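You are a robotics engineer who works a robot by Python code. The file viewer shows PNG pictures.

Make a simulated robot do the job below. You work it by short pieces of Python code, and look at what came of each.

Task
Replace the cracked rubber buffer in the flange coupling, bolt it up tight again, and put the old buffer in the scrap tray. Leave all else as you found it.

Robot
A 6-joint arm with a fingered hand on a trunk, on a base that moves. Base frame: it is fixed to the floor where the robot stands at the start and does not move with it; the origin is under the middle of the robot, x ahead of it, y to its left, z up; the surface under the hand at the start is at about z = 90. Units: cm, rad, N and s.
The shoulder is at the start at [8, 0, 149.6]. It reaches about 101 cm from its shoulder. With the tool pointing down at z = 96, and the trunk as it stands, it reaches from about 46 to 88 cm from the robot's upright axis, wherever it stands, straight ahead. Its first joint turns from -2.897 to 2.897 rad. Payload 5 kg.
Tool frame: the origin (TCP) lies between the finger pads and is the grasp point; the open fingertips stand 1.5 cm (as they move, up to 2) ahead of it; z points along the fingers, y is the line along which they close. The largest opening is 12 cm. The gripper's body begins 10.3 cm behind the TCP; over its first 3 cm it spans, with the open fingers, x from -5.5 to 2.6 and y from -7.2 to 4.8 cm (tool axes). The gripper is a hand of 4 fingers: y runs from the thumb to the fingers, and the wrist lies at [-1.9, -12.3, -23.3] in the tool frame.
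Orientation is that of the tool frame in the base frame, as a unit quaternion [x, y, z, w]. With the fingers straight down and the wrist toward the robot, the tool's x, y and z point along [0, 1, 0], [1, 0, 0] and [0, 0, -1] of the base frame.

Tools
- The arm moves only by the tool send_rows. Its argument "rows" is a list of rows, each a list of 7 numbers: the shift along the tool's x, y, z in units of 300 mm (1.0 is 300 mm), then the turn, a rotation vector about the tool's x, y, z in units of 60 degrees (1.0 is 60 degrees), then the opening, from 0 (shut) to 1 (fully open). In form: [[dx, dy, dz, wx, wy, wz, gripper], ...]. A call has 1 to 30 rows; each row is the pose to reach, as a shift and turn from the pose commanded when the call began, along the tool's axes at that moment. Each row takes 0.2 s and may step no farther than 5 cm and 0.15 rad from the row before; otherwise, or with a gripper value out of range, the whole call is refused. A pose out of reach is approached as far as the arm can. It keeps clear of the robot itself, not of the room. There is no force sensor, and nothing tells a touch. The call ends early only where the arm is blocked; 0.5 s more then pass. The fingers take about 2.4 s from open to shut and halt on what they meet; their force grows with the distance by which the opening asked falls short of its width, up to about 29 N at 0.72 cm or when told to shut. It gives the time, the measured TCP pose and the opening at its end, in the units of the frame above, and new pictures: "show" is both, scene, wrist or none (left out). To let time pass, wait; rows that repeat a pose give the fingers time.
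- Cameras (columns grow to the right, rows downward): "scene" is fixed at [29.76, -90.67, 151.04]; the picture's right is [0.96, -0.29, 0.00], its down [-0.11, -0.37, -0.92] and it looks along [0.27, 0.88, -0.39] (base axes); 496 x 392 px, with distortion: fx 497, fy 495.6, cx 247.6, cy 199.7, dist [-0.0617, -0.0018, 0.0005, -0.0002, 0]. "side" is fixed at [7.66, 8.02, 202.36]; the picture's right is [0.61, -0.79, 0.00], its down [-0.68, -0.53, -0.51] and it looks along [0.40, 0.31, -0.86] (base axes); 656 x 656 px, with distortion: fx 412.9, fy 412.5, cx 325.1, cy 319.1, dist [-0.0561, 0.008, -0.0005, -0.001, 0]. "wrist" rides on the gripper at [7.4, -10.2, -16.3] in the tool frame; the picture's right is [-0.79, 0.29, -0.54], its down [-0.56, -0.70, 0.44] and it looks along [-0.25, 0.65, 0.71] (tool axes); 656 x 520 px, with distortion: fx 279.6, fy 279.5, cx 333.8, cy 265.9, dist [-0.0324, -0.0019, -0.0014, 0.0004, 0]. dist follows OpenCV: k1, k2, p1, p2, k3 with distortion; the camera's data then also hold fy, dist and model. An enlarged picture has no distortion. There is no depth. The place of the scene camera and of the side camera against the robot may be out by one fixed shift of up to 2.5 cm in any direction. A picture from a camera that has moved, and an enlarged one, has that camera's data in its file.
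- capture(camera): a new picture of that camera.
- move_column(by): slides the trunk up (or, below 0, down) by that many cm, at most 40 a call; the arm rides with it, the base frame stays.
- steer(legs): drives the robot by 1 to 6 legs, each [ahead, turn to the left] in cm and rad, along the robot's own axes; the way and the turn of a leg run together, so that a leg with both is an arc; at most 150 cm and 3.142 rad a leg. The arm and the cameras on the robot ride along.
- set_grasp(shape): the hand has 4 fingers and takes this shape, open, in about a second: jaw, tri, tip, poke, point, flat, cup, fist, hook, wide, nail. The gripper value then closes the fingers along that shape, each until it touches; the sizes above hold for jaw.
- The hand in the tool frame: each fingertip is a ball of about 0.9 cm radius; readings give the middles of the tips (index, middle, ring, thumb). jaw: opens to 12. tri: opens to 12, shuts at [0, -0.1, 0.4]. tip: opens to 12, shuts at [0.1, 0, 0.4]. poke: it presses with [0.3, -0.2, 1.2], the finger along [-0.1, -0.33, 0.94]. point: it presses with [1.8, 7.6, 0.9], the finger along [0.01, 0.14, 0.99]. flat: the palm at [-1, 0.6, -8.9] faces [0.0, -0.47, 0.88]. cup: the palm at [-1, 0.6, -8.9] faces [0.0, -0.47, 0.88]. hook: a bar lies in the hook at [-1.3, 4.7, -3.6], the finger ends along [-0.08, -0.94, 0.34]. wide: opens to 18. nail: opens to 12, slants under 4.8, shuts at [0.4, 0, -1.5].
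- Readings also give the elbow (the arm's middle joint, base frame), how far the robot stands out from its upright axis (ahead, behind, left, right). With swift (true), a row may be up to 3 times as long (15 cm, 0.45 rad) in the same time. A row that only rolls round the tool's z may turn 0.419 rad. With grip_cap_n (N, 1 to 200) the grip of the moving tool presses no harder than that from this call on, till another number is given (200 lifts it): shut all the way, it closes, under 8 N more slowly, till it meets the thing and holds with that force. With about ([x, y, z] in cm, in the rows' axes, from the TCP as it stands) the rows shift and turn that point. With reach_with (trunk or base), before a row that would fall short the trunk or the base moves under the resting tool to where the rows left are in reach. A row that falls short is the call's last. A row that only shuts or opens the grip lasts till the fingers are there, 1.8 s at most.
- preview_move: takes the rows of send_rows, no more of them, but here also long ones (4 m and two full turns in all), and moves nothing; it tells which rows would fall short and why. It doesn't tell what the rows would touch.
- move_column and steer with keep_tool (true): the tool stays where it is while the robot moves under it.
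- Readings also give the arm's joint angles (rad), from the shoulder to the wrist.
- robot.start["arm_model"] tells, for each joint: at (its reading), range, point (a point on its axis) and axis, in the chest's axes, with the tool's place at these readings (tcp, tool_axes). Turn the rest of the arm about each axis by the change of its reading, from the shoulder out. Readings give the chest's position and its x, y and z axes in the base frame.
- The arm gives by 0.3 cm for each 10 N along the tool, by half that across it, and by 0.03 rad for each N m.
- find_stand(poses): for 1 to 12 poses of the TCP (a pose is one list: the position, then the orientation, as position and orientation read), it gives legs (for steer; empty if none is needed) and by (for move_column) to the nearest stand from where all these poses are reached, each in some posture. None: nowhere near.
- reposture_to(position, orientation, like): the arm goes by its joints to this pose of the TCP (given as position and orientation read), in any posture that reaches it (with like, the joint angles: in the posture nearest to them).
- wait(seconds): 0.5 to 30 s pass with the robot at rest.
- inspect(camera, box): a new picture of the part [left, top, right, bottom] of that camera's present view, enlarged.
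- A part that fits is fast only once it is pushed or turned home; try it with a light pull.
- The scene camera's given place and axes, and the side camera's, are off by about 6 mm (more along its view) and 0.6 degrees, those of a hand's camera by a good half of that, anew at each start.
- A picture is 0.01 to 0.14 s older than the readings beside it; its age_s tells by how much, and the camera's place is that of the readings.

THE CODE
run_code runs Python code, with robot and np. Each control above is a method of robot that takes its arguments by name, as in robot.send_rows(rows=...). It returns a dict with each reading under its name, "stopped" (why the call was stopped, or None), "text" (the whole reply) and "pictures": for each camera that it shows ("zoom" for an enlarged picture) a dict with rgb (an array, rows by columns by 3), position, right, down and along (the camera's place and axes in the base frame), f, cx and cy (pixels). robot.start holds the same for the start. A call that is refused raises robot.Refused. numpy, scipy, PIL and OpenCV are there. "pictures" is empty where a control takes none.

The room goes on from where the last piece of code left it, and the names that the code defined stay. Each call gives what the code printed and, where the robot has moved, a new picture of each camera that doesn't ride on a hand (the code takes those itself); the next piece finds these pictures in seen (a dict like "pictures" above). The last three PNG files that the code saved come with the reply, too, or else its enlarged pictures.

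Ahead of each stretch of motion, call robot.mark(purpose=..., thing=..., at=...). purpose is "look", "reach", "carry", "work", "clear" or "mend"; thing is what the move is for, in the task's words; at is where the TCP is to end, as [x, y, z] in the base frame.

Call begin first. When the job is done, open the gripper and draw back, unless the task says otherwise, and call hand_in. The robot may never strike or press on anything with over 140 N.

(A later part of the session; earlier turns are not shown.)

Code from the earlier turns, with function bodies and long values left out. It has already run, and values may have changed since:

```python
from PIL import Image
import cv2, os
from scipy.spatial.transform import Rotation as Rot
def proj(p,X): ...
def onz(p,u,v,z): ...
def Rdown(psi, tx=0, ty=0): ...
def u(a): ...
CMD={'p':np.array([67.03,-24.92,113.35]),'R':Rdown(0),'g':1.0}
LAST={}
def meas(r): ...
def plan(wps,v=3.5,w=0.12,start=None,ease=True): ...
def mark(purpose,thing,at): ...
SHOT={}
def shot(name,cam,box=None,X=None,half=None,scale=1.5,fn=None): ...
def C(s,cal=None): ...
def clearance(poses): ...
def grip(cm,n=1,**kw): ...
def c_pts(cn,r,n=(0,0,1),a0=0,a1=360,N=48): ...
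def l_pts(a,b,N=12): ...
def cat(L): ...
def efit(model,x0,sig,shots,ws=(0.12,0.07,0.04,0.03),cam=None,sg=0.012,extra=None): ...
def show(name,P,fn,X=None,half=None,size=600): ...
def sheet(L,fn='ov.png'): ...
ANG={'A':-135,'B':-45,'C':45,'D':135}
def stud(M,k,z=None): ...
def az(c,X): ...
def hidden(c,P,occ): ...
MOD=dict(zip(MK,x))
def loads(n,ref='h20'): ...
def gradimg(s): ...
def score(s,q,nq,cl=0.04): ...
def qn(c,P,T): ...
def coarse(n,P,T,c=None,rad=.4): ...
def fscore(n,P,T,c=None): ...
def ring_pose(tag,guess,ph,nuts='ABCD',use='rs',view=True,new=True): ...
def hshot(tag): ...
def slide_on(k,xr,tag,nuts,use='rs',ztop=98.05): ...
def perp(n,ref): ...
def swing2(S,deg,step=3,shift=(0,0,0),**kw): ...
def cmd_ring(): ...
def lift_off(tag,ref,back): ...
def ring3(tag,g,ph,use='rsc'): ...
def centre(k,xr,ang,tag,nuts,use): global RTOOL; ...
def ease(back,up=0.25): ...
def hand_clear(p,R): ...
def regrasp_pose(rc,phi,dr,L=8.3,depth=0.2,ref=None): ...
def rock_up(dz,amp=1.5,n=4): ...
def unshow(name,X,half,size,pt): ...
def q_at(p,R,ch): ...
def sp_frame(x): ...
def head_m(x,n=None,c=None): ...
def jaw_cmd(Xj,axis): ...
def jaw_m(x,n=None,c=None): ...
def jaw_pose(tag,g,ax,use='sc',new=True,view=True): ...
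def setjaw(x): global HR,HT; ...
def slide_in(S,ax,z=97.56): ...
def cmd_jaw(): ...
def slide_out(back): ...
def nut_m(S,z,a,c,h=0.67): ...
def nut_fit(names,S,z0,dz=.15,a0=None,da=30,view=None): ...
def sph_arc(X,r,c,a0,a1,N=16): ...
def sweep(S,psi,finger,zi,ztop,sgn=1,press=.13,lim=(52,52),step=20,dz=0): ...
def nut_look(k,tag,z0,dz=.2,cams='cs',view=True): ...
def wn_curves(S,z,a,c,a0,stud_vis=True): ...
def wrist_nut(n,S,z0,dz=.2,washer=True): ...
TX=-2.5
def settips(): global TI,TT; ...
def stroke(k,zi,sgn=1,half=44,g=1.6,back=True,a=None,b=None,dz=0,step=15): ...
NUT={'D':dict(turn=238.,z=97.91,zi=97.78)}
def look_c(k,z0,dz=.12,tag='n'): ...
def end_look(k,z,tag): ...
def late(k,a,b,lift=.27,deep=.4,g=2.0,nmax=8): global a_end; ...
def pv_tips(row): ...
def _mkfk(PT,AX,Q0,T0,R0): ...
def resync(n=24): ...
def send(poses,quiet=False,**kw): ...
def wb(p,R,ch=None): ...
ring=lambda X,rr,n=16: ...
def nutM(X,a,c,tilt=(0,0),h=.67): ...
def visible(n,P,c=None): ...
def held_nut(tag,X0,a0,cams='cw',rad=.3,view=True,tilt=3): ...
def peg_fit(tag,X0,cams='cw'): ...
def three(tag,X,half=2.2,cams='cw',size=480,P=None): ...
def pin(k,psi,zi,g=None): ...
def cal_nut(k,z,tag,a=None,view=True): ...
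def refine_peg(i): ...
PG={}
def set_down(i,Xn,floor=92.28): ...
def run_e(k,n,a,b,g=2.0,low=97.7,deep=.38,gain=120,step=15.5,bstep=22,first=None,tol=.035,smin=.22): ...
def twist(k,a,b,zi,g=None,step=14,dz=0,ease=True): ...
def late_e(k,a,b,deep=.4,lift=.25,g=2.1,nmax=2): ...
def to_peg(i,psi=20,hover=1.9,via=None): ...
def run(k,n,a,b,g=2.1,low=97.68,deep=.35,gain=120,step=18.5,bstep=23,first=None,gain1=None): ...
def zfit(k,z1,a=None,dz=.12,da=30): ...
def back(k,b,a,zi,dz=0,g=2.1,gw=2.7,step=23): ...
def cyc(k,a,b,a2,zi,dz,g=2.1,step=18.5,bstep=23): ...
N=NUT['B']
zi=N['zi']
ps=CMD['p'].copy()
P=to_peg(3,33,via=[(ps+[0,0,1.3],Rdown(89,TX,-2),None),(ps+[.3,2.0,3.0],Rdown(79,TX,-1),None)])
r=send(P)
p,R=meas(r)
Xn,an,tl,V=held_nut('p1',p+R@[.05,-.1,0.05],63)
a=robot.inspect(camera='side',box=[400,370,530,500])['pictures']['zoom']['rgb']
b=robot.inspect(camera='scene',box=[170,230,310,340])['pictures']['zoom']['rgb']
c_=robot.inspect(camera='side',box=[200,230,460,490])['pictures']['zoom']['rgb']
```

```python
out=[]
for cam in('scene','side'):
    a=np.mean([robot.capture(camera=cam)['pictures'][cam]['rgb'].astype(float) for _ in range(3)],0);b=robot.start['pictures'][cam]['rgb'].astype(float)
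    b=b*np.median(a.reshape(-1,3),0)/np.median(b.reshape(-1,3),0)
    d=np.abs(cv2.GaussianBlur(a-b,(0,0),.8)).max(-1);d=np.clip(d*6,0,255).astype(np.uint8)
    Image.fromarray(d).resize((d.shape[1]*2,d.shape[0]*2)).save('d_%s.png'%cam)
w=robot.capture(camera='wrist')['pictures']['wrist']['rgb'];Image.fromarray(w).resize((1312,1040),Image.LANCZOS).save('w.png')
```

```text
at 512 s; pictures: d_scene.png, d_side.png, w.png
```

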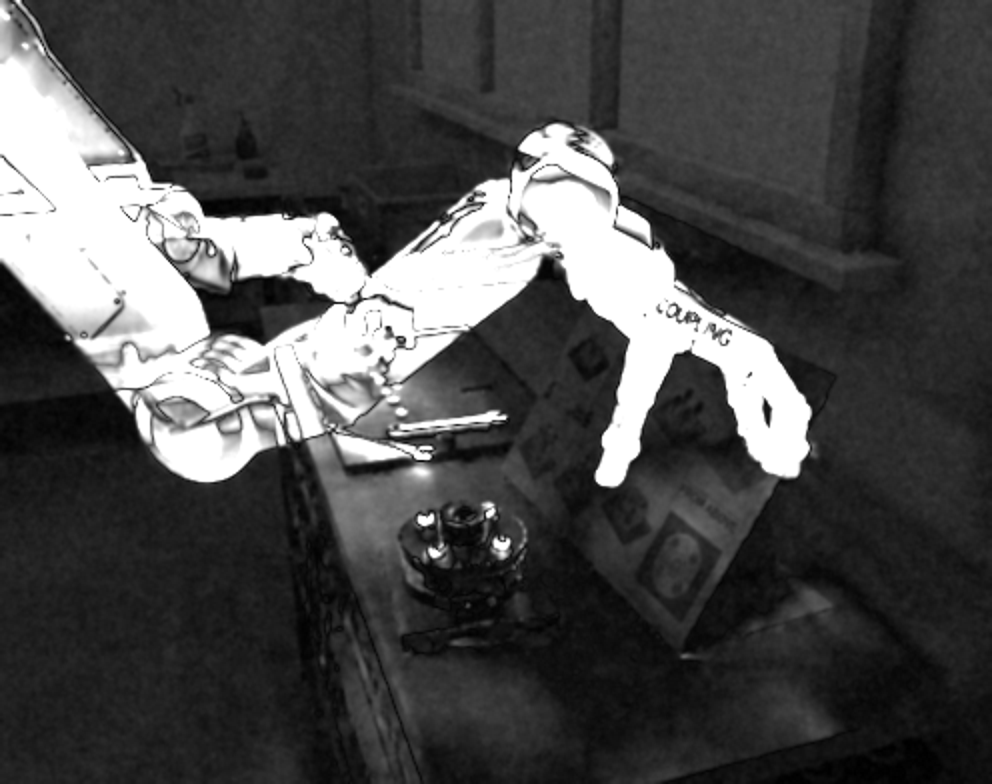

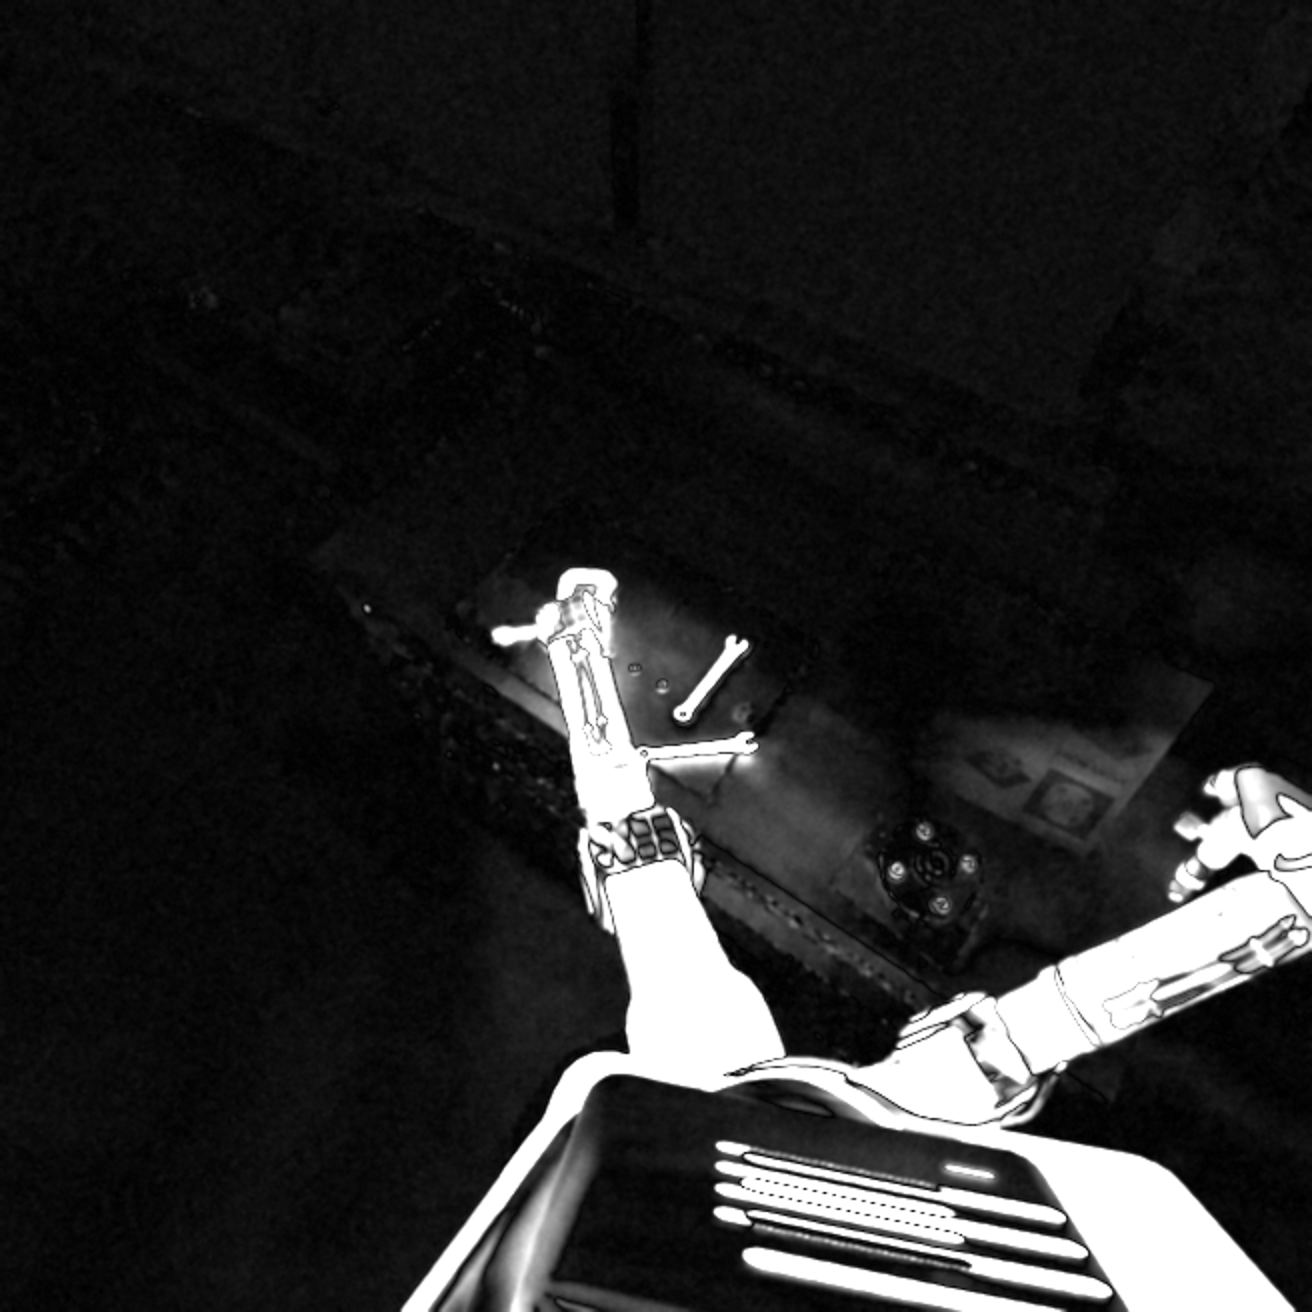

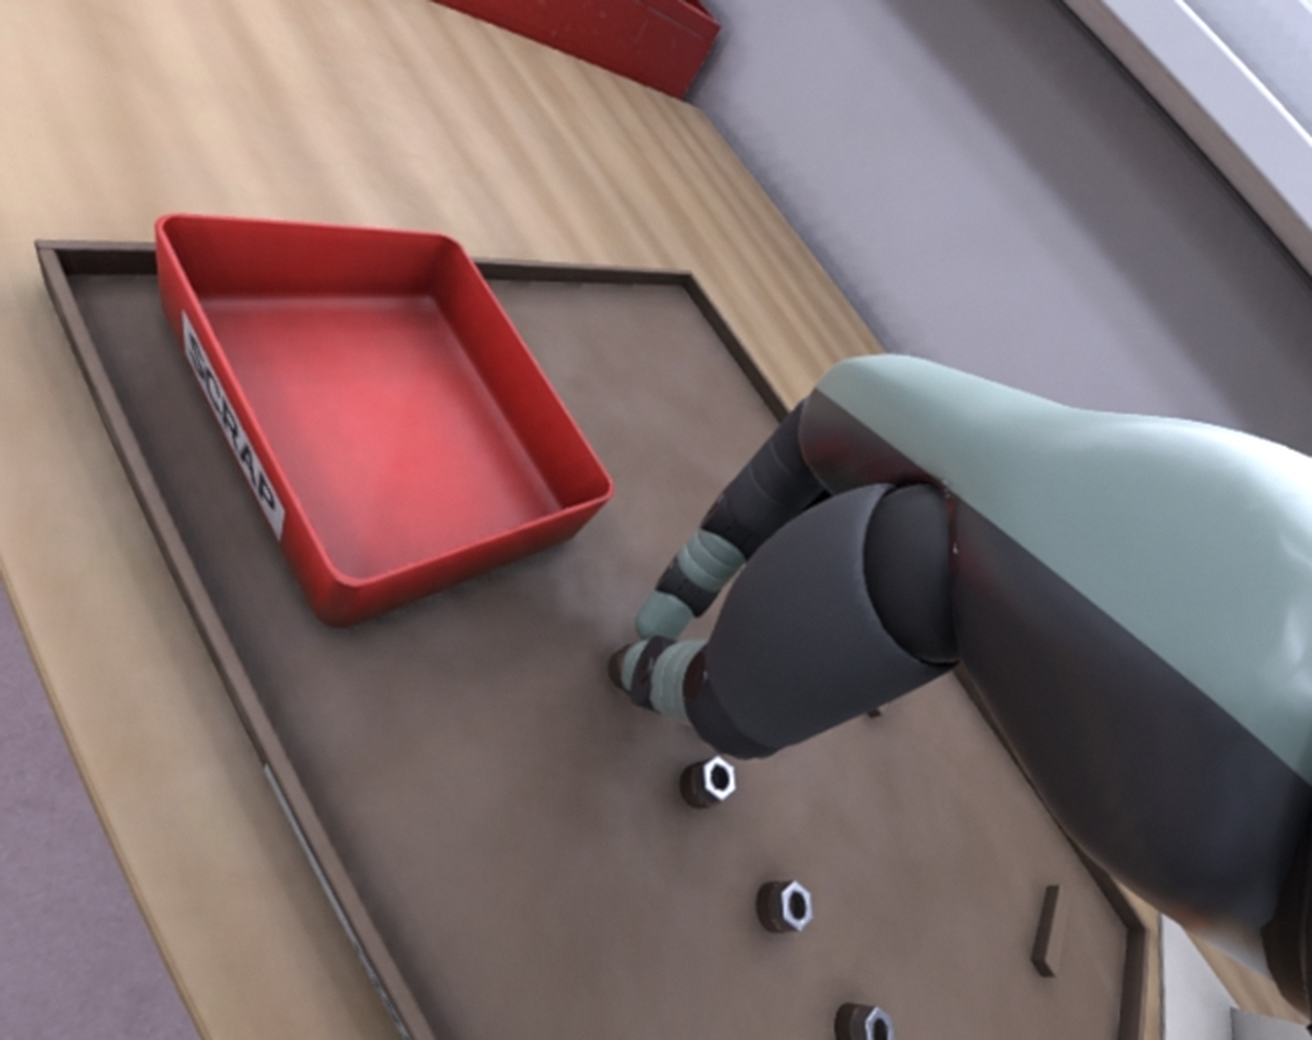

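```python
shot('f1','side',box=[163,284,205,326],fn='f1',scale=1.2)
shot('f2','side',box=[130,240,260,370],fn='f2',scale=1.4)
c=C('f1');print(c['position'],[onz(c,*proj(c,onz(c,393,393,0))[0],z).round(1) for z in(0,20,40,60,75,90)])
```

```text
[  8.821   7.468 201.458] [array([ 62.3, 152.2,   0. ]), array([ 57. , 137.9,  20. ]), array([ 51.7, 123.5,  40. ]), array([ 46.4, 109.1,  60. ]), array([42.4, 98.3, 75. ]), array([38.4, 87.6, 90. ])]
at 512 s; pictures: f1.png, f2.png
```

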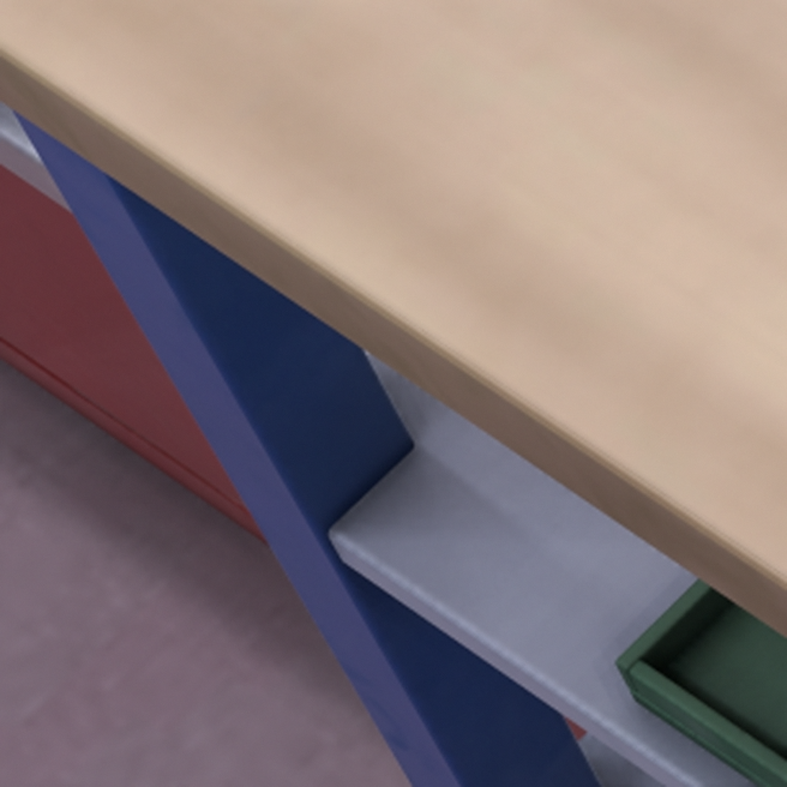

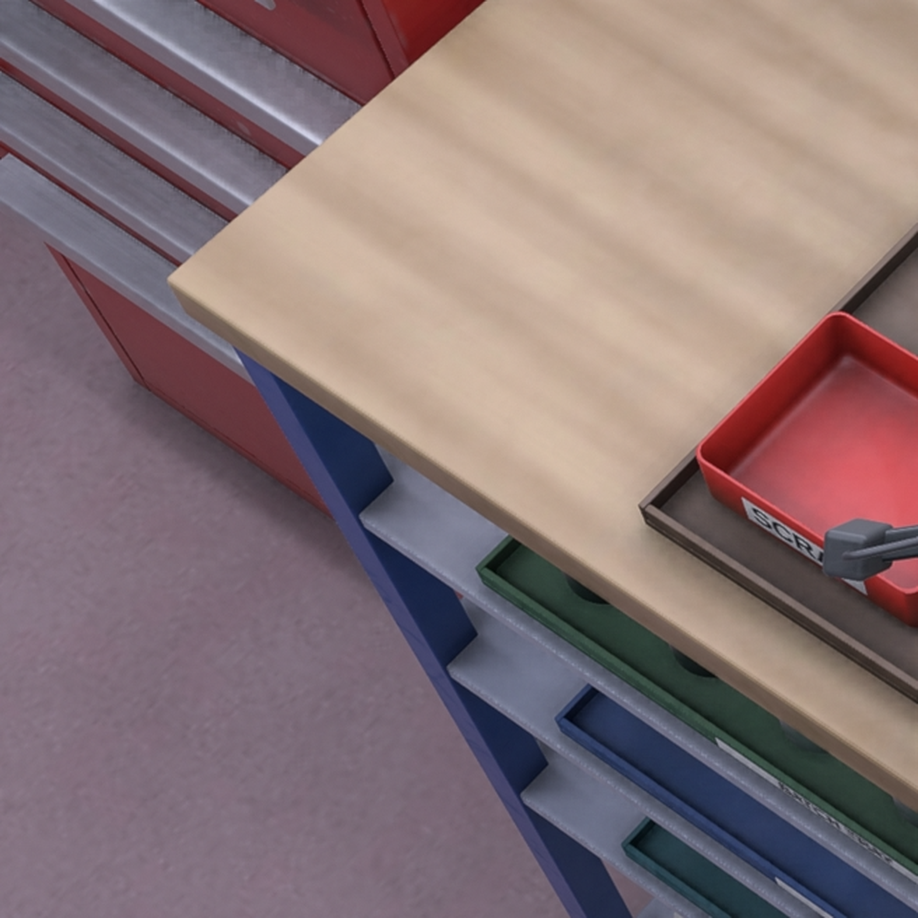

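```python
H=np.array([MOD['cx'],MOD['cy'],98.])
shot('f3','side',X=H,half=3.2,fn='t');os.remove('t.png')
old=[]
for n,s in SHOT.items():
    if s['cam']=='side':
        c=C(n);q=proj(c,H)[0]/s['scale'];h,w=s['rgb'].shape[:2]
        if 60<q[0]<w-60 and 60<q[1]<h-60: old.append((n,s['r']['time_s'],round(s['f'])))
print(old)
V=[show(n,np.zeros((1,3)),None,X=H,half=3,size=600) for n in(old[0][0],'f3')];sheet(V)
shot('f4','scene',box=[130,140,290,270],fn='f4',scale=2.4)
```

```text
[('sd0', 0.0, 3253), ('sd_b', 3.4, 1150), ('sd17', 47.3, 4455), ('s18', 48.5, 5913), ('s19', 49.7, 5913), ('s24', 58.1, 5913), ('sd26', 174.2, 5913), ('s30', 69.6, 5913), ('s31', 71.0, 5913), ('s59', 127.0, 5913), ('s65', 141.9, 4569), ('s66', 147.5, 5357), ('s67', 150.1, 5913), ('s68', 151.3, 5913), ('s69', 155.8, 5913), ('s70', 158.2, 5913), ('s71', 160.0, 5913), ('sd20', 161.2, 5913), ('sd21', 163.1, 5913), ('sd22', 164.9, 5913), ('sd23', 166.6, 5913), ('sd24', 168.5, 5913), ('sd25', 169.7, 5913), ('se2', 243.4, 5913), ('sa1', 335.8, 5913), ('sa2', 382.0, 5913), ('sa3', 384.6, 5913), ('sa4', 385.9, 5913), ('f3', 511.4, 5913)]
at 512 s; pictures: ov.png, f4.png
```

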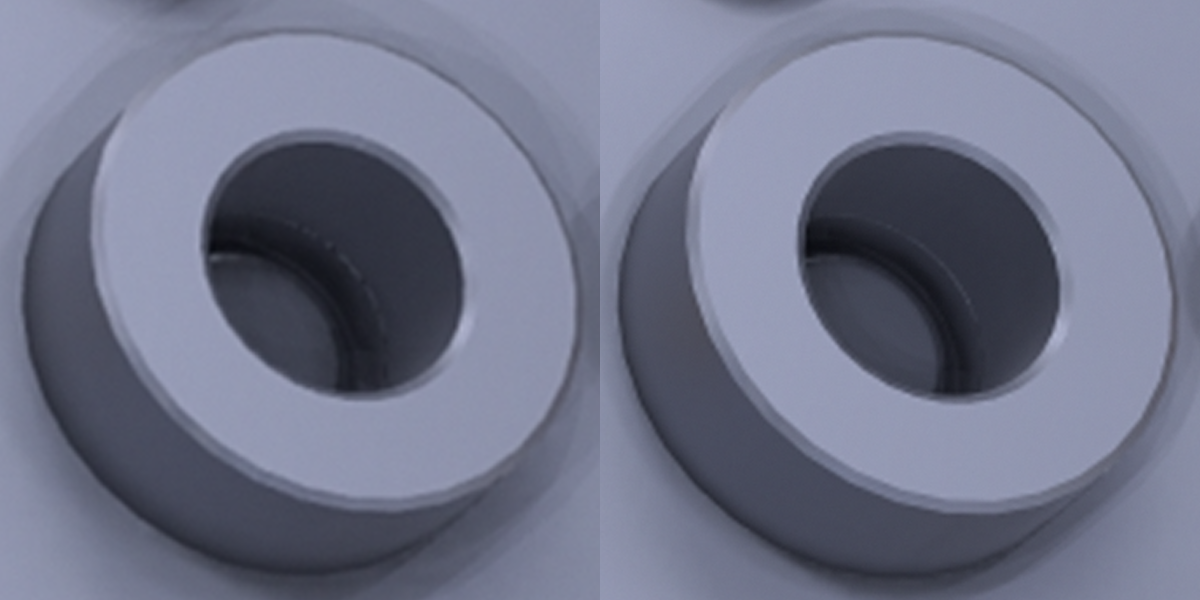

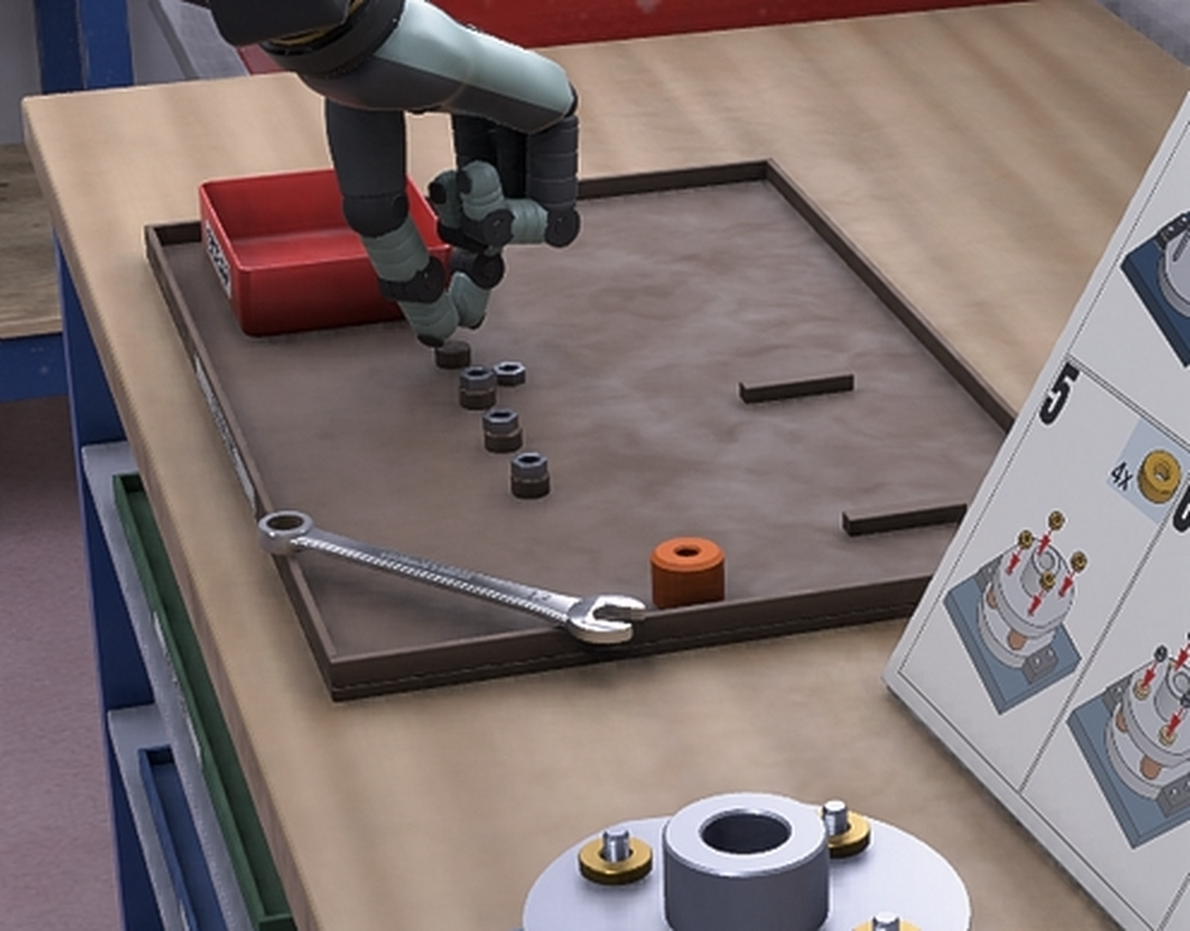

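```python
print(MOD)
H=np.array([MOD['cx'],MOD['cy'],96.5])
shot('cR','scene',X=H,half=9,fn='cR',scale=2);shot('sR','side',X=H,half=8,fn='sR',scale=1.6)
shot('cdrop','scene',X=np.array([57,53.5,91.]),half=4,fn='cdrop',scale=1.5)
```

```text
{'cx': np.float64(52.89921266209137), 'cy': np.float64(-3.902618998736358), 'th': np.float64(-3.4806810045185115), 'Rs': np.float64(4.703636117706853), 'zs': np.float64(97.94861404604453), 'zn': np.float64(97.82899254804192), 'zw': np.float64(97.16122670027467), 'zf': np.float64(96.69821825991329), 'zb': np.float64(99.18993753131147), 'rb': np.float64(1.246440841177501), 'rw': np.float64(1.0951907966002534), 'Rf': np.float64(6.4990890004922575), 'rn': np.float64(0.7449179653828972), 'rs': np.float64(0.3013820527167006), 'aA': np.float64(56.10412328854166), 'aB': np.float64(56.73331253823652), 'aC': np.float64(56.829761940536905), 'aD': np.float64(56.73616651002346), 'wAx': np.float64(0.010169824244938312), 'wAy': np.float64(-0.0019498853077123271), 'wBx': np.float64(0.007714422473877039), 'wBy': np.float64(-0.0011445349486135239), 'wCx': np.float64(0.012636987823360125), 'wCy': np.float64(-0.000494902986663652), 'wDx': np.float64(0.012737833859080665), 'wDy': np.float64(0.002576166486863947)}
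at 512 s; pictures: cR.png, sR.png, cdrop.png
```

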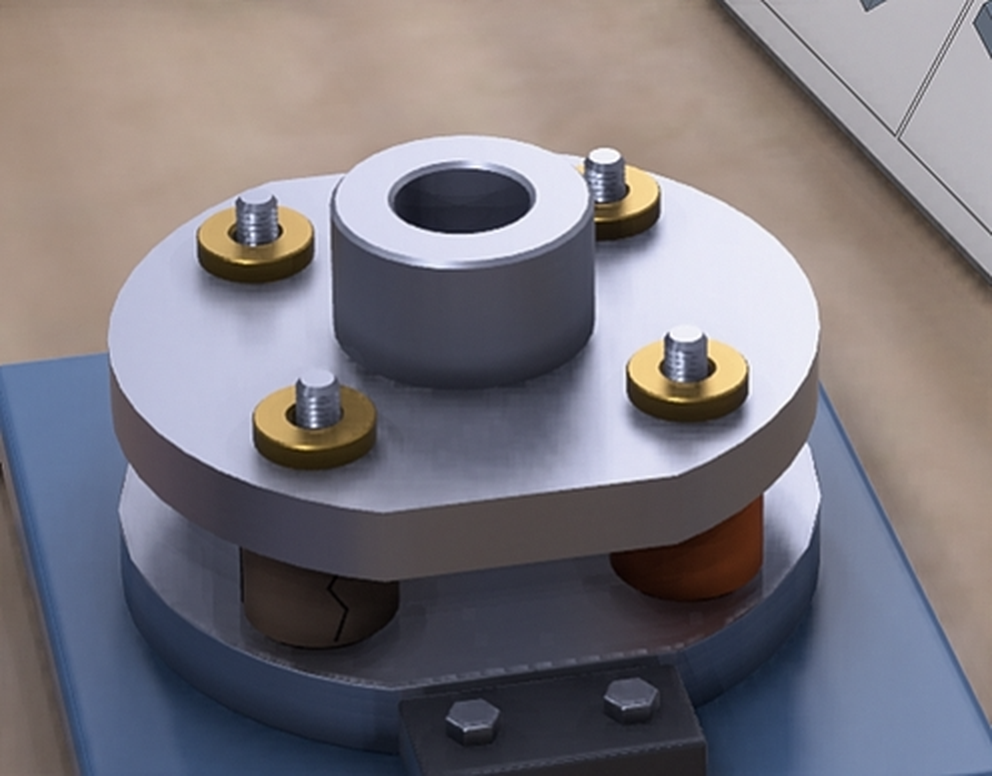

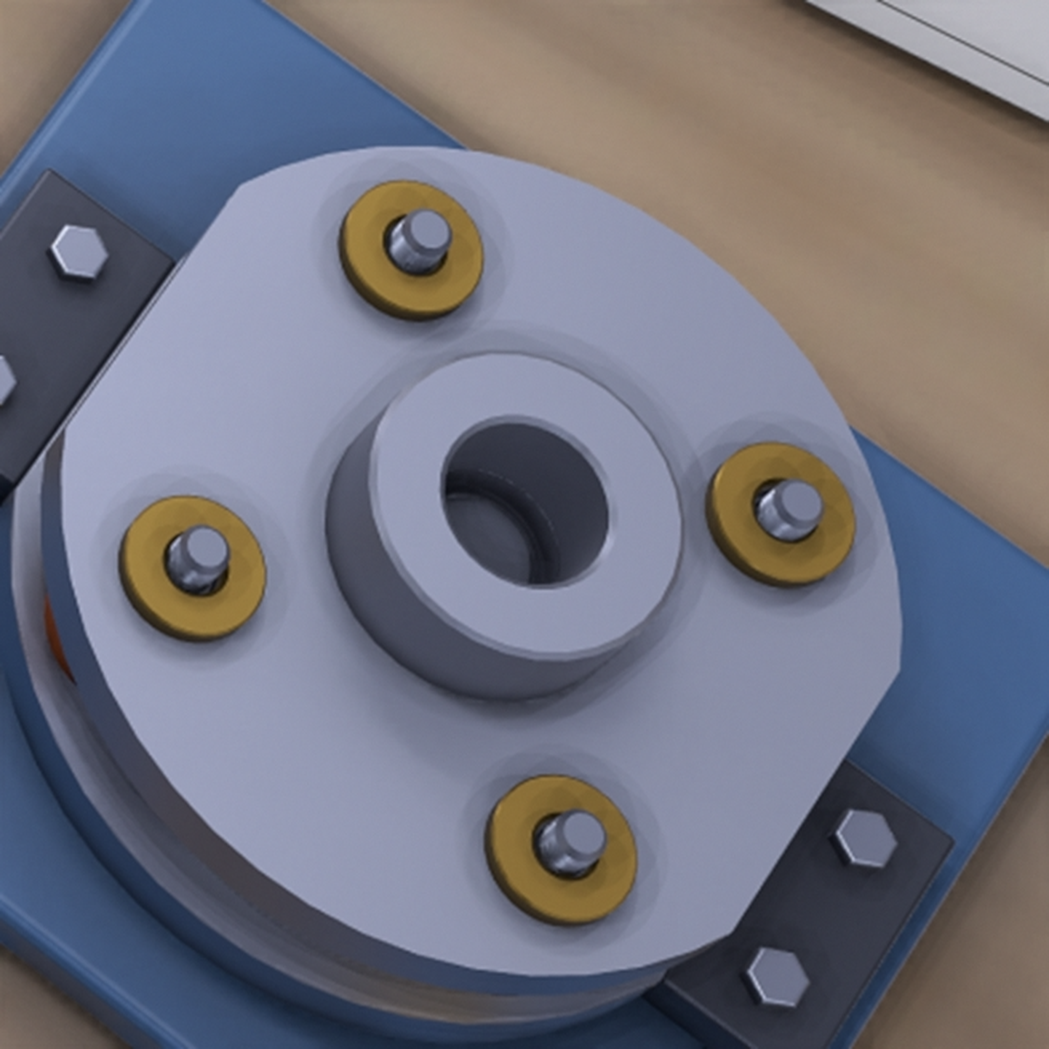

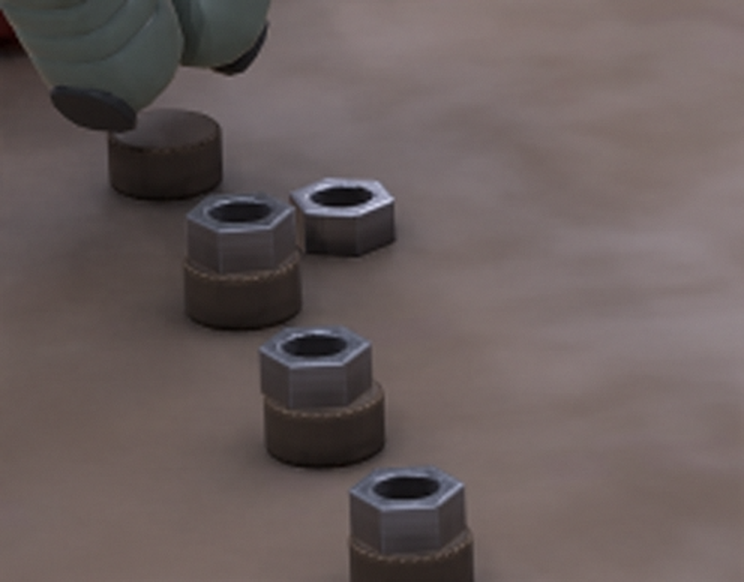

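```python
FL=dict(yf=6.06,t=1.2,hz=2.49,rh=2.4)
def fl_local(a0,cam):
    """curves of the flange in its own axes (origin: middle of its top face); a0: bearing of the camera"""
    L=[];al=np.degrees(np.arcsin(FL['yf']/6.5));xf=np.sqrt(6.5**2-FL['yf']**2)
    for b in(0,180):
        L.append(c_pts([0,0,0],6.5,a0=b-al+3,a1=b+al-3,N=28))
        P,T=c_pts([0,0,-FL['t']],6.5,a0=b-al+3,a1=b+al-3,N=28);m=(P[:,:2]@u(a0)[:2])>2.5;L.append((P[m],T[m]))
    for s_ in(1,-1):
        L.append(l_pts(np.array([-xf*.85,s_*FL['yf'],0]),np.array([xf*.85,s_*FL['yf'],0]),12))
        if s_*np.sin(np.radians(a0))>.3: L.append(l_pts(np.array([-xf*.85,s_*FL['yf'],-FL['t']]),np.array([xf*.85,s_*FL['yf'],-FL['t']]),10))
    L.append(c_pts([0,0,FL['hz']],1.246,a0=a0+100,a1=a0+260,N=14))
    L.append(c_pts([0,0,FL['hz']+.04],FL['rh']-.04,a0=a0+110,a1=a0+250,N=16))
    L.append(c_pts([0,0,0],FL['rh'],a0=a0-75,a1=a0+75,N=14))
    for s_ in(90,-90): v=FL['rh']*u(a0+s_);L.append(l_pts(v+[0,0,.3],v+[0,0,2.2],6))
    return cat(L)
def fl_R(x): return Rot.from_rotvec(np.radians([x[4],x[5],0])).as_matrix()@Rot.from_euler('z',x[3],degrees=True).as_matrix()
def fl_fit(ns,x0,sig=(.3,.3,.3,3,2,2),ws=(.2,.12,.07,.04),occ=None,size=620,view=True):
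    x0=np.array(x0,float);LC={}
    for n in ns:
        c=C(n);P,T=fl_local(az(c,x0[:3])-x0[3],SHOT[n]['cam']);W=P@fl_R(x0).T+x0[:3]
        h=hidden(c,W,[(x0[:3],2.3,x0[2],x0[2]+2.57)])&(np.linalg.norm(P[:,:2],axis=1)>2.6)
        for k in 'ABCD': h|=hidden(c,W,[(x0[:3]+4.704*u(x0[3]+ANG[k]),1.25,x0[2],x0[2]+.5)])
        h|=~visible(n,W,c)
        if occ: h|=occ(n,c,W)
        q=proj(c,W);Hh,Ww=np.array(SHOT[n]['rgb'].shape[:2])*SHOT[n]['scale'];h|=(q[:,0]<8)|(q[:,1]<8)|(q[:,0]>Ww-8)|(q[:,1]>Hh-8)
        LC[n]=(P[~h],T[~h])
    model=lambda x,n,c:(LC[n][0]@fl_R(x).T+x[:3],LC[n][1]@fl_R(x).T)
    x,sd=efit(model,x0,sig,ns,ws=ws,sg=.015)
    print('flange',x.round(3),'sd',sd.round(3),[fscore(n,*model(x,n,C(n))) for n in ns])
    if view: sheet([show(n,model(x,n,C(n))[0],None,X=x[:3],half=7.3,size=size) for n in ns])
    return x
F0=fl_fit(['cR','sR'],[MOD['cx'],MOD['cy'],96.7,MOD['th'],0,0],size=750)
def washer_fit(ns,X0,rw=1.095):
    def model(x,n,c):
        a=az(c,X0);X=np.r_[x[:2],X0[2]];return cat([c_pts(X+[0,0,.44],rw,a0=a+105,a1=a+255,N=12),c_pts(X+[0,0,.02],rw,a0=a-75,a1=a+75,N=12)])
    x,sd=efit(model,X0[:2],[.2,.2],ns,ws=(.15,.08,.04));return x
for k in 'ABCD': print(k,(washer_fit(['cR','sR'] if k!='C' else ['sR'],stud(MOD,k,96.7))-stud(MOD,k)[:2]).round(3))
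```

```text
flange [52.846 -3.864 96.697 -2.271 -0.054  0.184] sd [0.002 0.002 0.003 0.289 0.043 0.036] [0.78, 0.7]
A [-0.043  0.045]
B [0.05  0.055]
C [-0.033  0.018]
D [-0.031 -0.03 ]
at 512 s; pictures: ov.png
```

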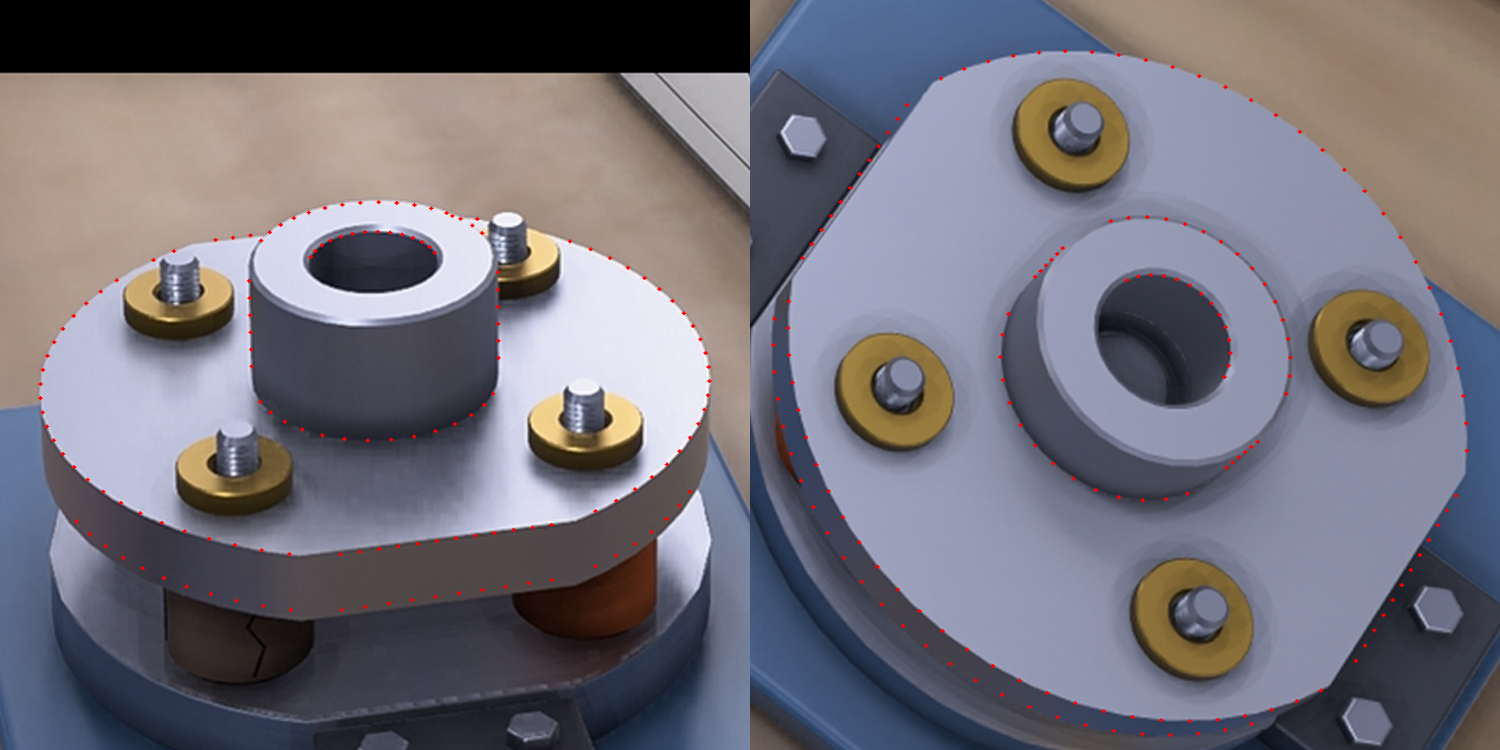

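```python
best=[]
for yf in(5.85,5.9,5.95,6.0):
    for t in(1.3,1.35,1.4,1.45):
        FL.update(yf=yf,t=t);x=np.r_[F0[:3],MOD['th'],0,0];sc=0
        for n in('cR','sR'):
            c=C(n);P,T=fl_local(az(c,x[:3])-x[3],'');sc+=score(SHOT[n],*qn(c,P@fl_R(x).T+x[:3],T@fl_R(x).T))
        best.append((sc,yf,t))
print(sorted(best)[::-1][:4]);_,FL['yf'],FL['t']=max(best)
F0=fl_fit(['cR','sR'],np.r_[F0[:3],MOD['th'],0,0],size=750)
```

```text
[(np.float64(1.740816338414787), 6.0, 1.4), (np.float64(1.7347432176821669), 6.0, 1.35), (np.float64(1.7261146915219983), 5.95, 1.4), (np.float64(1.7098967603683666), 5.95, 1.45)]
flange [52.848 -3.862 96.694 -4.544 -0.013  0.158] sd [0.002 0.002 0.003 0.146 0.035 0.034] [0.94, 0.79]
at 512 s; pictures: ov.png
```

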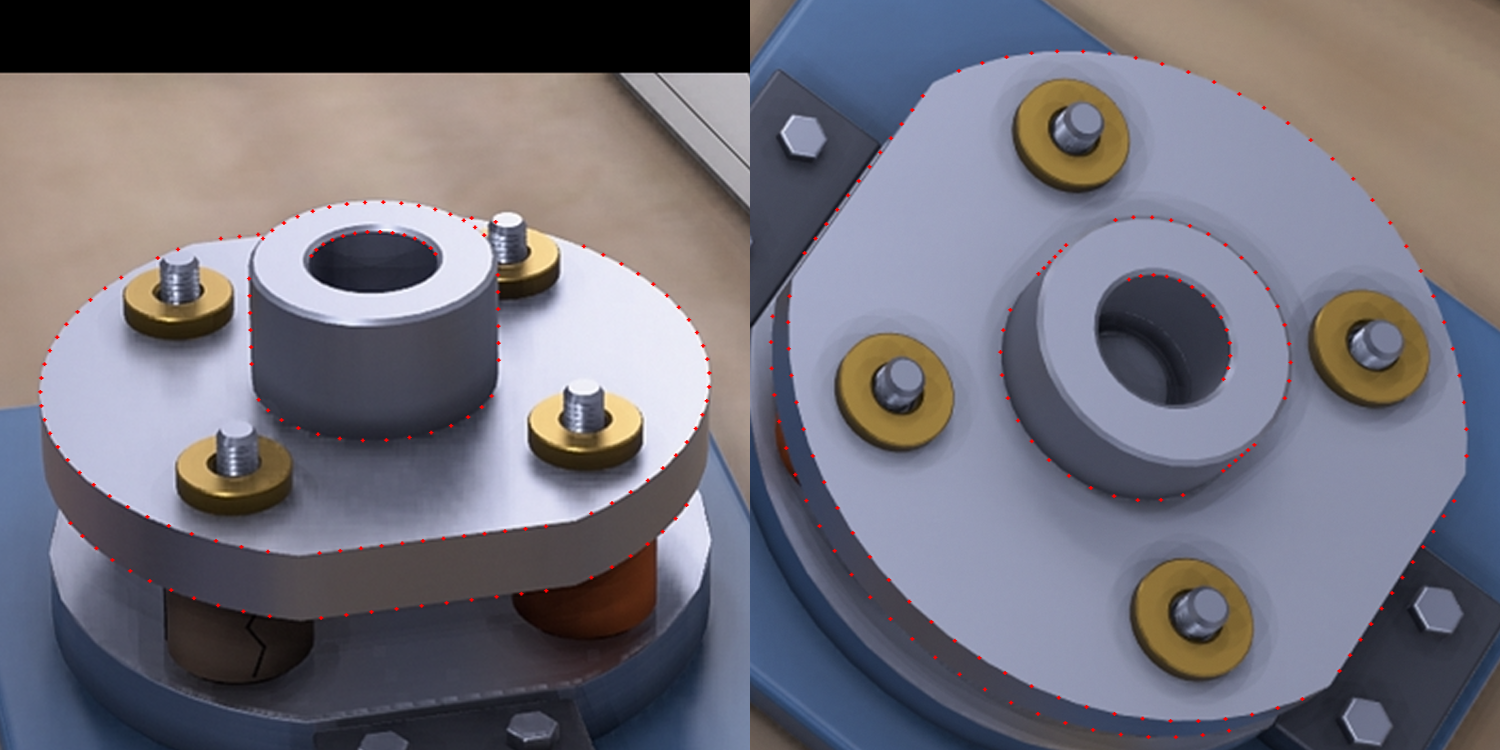

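```python
ps=CMD['p'].copy();Rh=Rdown(-3.5,tx=-1.5)
tg=np.array([F0[0],F0[1],102.6])
P=plan([(ps+[0,-.6,1.6],None,1.0),((54.6,44,98.5),Rdown(26,TX),3.5),((53.2,6,103),Rdown(1,-1.5),9),(tg,Rh,9.5)],v=[1.5,4,4.5,3.5],w=.14)
clearance(P);print(len(P))
mark('reach','upper flange of the coupling',tg)
r=send(P)
r=robot.set_grasp(shape='tri');LAST['r']=r;CMD['g']=1.;print(r['fingertips'],r['time_s'])
shot('wd','side',X=np.array([57,53.5,91.]),half=5,fn='ov')
```

```text
clear wrist/hand/cam [28.405  6.793 30.88 ] ik err 0.0 q end [ 0.157 -0.1    0.     2.097  0.061 -1.327 -0.09 ]
17
t 515.5 p [ 52.81  -3.85 102.58] dp [-0.038  0.012 -0.02 ] drot(deg,base) [0.38 0.19 0.02] yaw -3.5 grip 8.41 STOP: None
[[1.16, 6.83, 0.43], [-1.07, 6.26, 0.47], [-3.37, -0.89, -6.5], [-0.02, -7.0, 0.27]] 516.4
at 517 s; pictures: scene, side, ov.png
```

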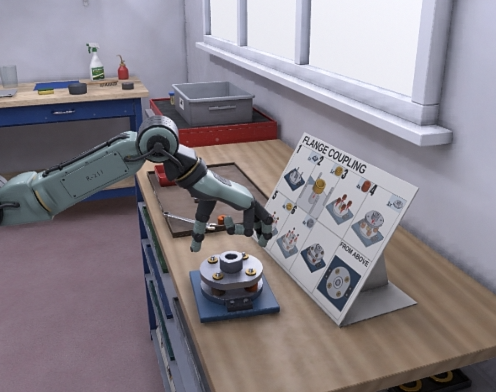

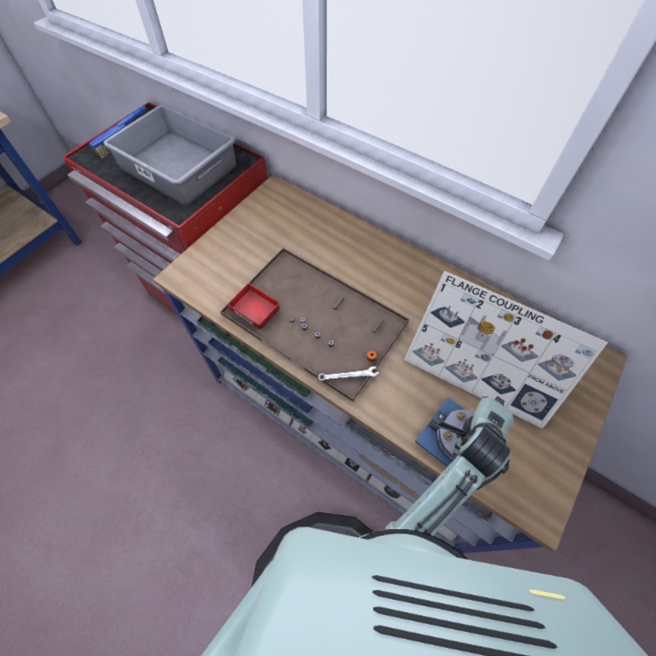

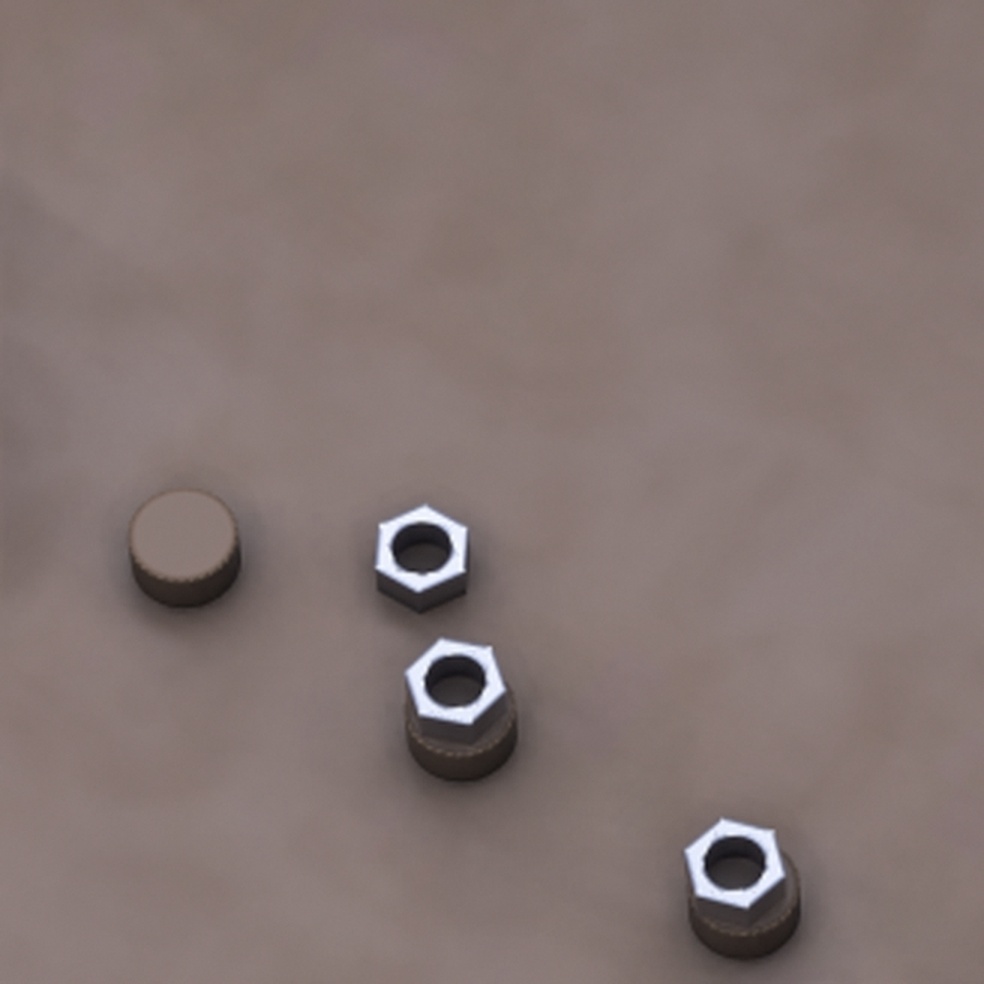

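```python
Rh=CMD['R'].copy();gp=np.r_[F0[:2],98.35]-Rh@[.03,.06,0]
P=plan([(gp+[0,0,2],Rh,7.5),(gp,Rh,6.0)],v=[1.2,.8])
mark('reach','upper flange of the coupling',gp)
r=send(P,grip_cap_n=12);print(r['fingertips'])
sheet(three('h1',np.r_[F0[:2],98.],half=6,cams='csw',size=520))
```

```text
t 518.8 p [52.89 -3.78 98.41] dp [0.103 0.108 0.062] drot(deg,base) [0.29 0.11 0.1 ] yaw -3.4 grip 6.27 STOP: None
[[1.21, 4.0, 0.5], [-1.03, 3.82, 0.47], [-3.24, -0.82, -6.49], [0.03, -4.16, 0.37]]
at 519 s; pictures: scene, side, ov.png
```

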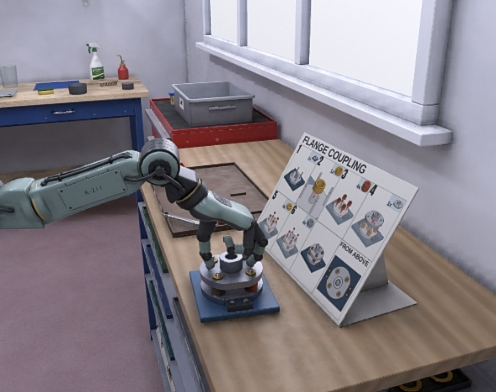

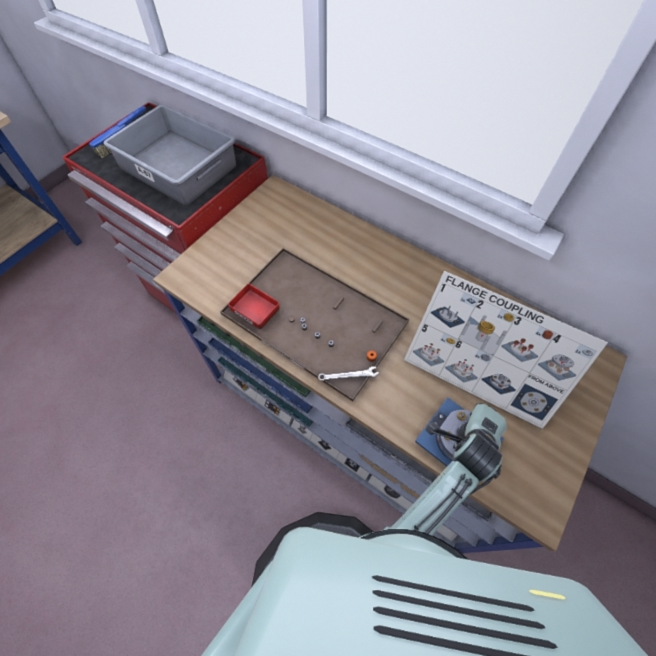

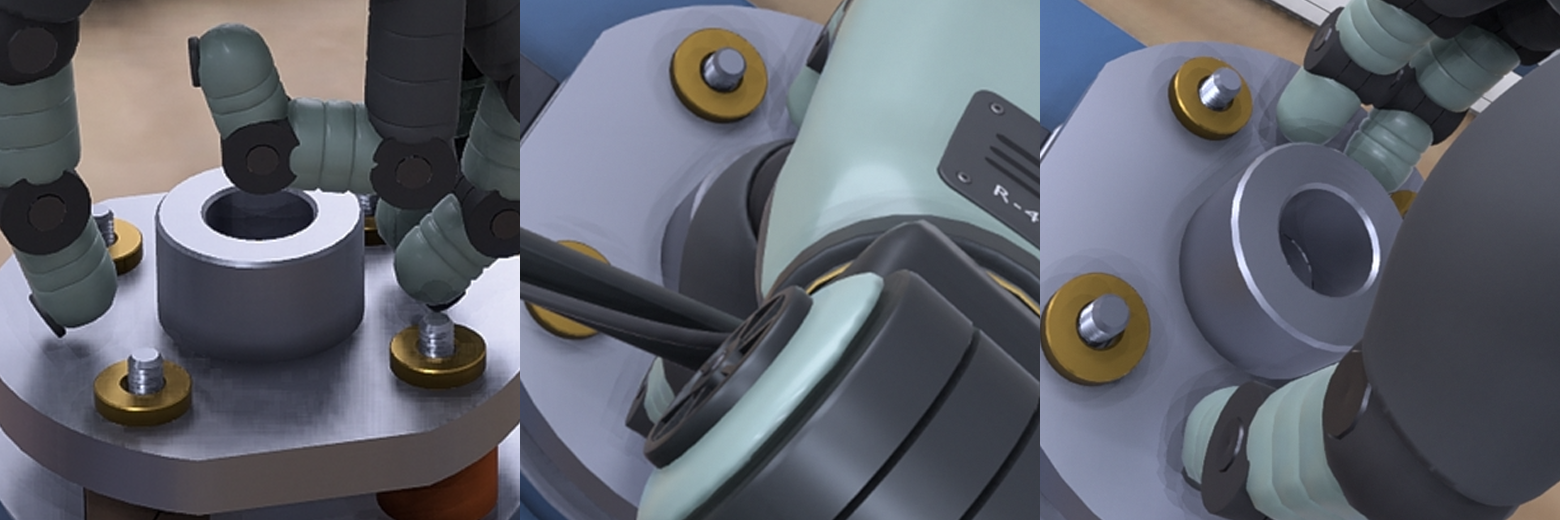

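```python
r=grip(0,grip_cap_n=26);print(r['fingertips'])
def fl_look(tag,x0,cams='cs',**kw):
    nm={'c':'scene','s':'side','w':'wrist'}
    for c_ in cams: shot(c_+tag,nm[c_],X=np.array(x0[:3]),half=9.5 if c_=='c' else 8,fn='t')
    os.remove('t.png');return fl_fit([c_+tag for c_ in cams],x0,**kw)
Fg=fl_look('h2',F0,view=False);GP0=(CMD['p'].copy(),CMD['R'].copy())
mark('carry','upper flange of the coupling',CMD['p']+[0,0,.8])
r=send([(GP0[0]+[0,0,z],GP0[1],0) for z in(.2,.5,.8)]);print(r['fingertips'])
F1=fl_look('h3',Fg+[0,0,.5,0,0,0],size=750)
```

```text
t 520.5 p [52.94 -3.8  98.39] dp [0.153 0.088 0.042] drot(deg,base) [0.29 0.11 0.1 ] yaw -3.4 grip 3.81 STOP: None
  tips [1.18, 2.79, 0.61] [-0.04, -3.04, 0.29]
[[1.18, 2.79, 0.61], [-1.14, 2.73, 0.46], [-3.32, -0.77, -7.15], [-0.04, -3.04, 0.29]]
flange [52.845 -3.873 96.704 -4.501 -0.009  0.117] sd [0.003 0.003 0.004 0.175 0.045 0.045] [0.72, 0.35]
t 521.5 p [52.8  -3.77 98.73] dp [ 0.013  0.118 -0.418] drot(deg,base) [0.29 0.11 0.1 ] yaw -3.4 grip 3.77 STOP: None
[[1.18, 2.79, 0.61], [-1.23, 2.82, 0.48], [-3.29, -0.51, -7.71], [-0.04, -3.04, 0.29]]
flange [52.828 -3.876 97.089 -4.701 -0.102 -0.383] sd [0.002 0.003 0.003 0.177 0.044 0.043] [0.79, 0.37]
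at 521 s; pictures: scene, side, ov.png
```

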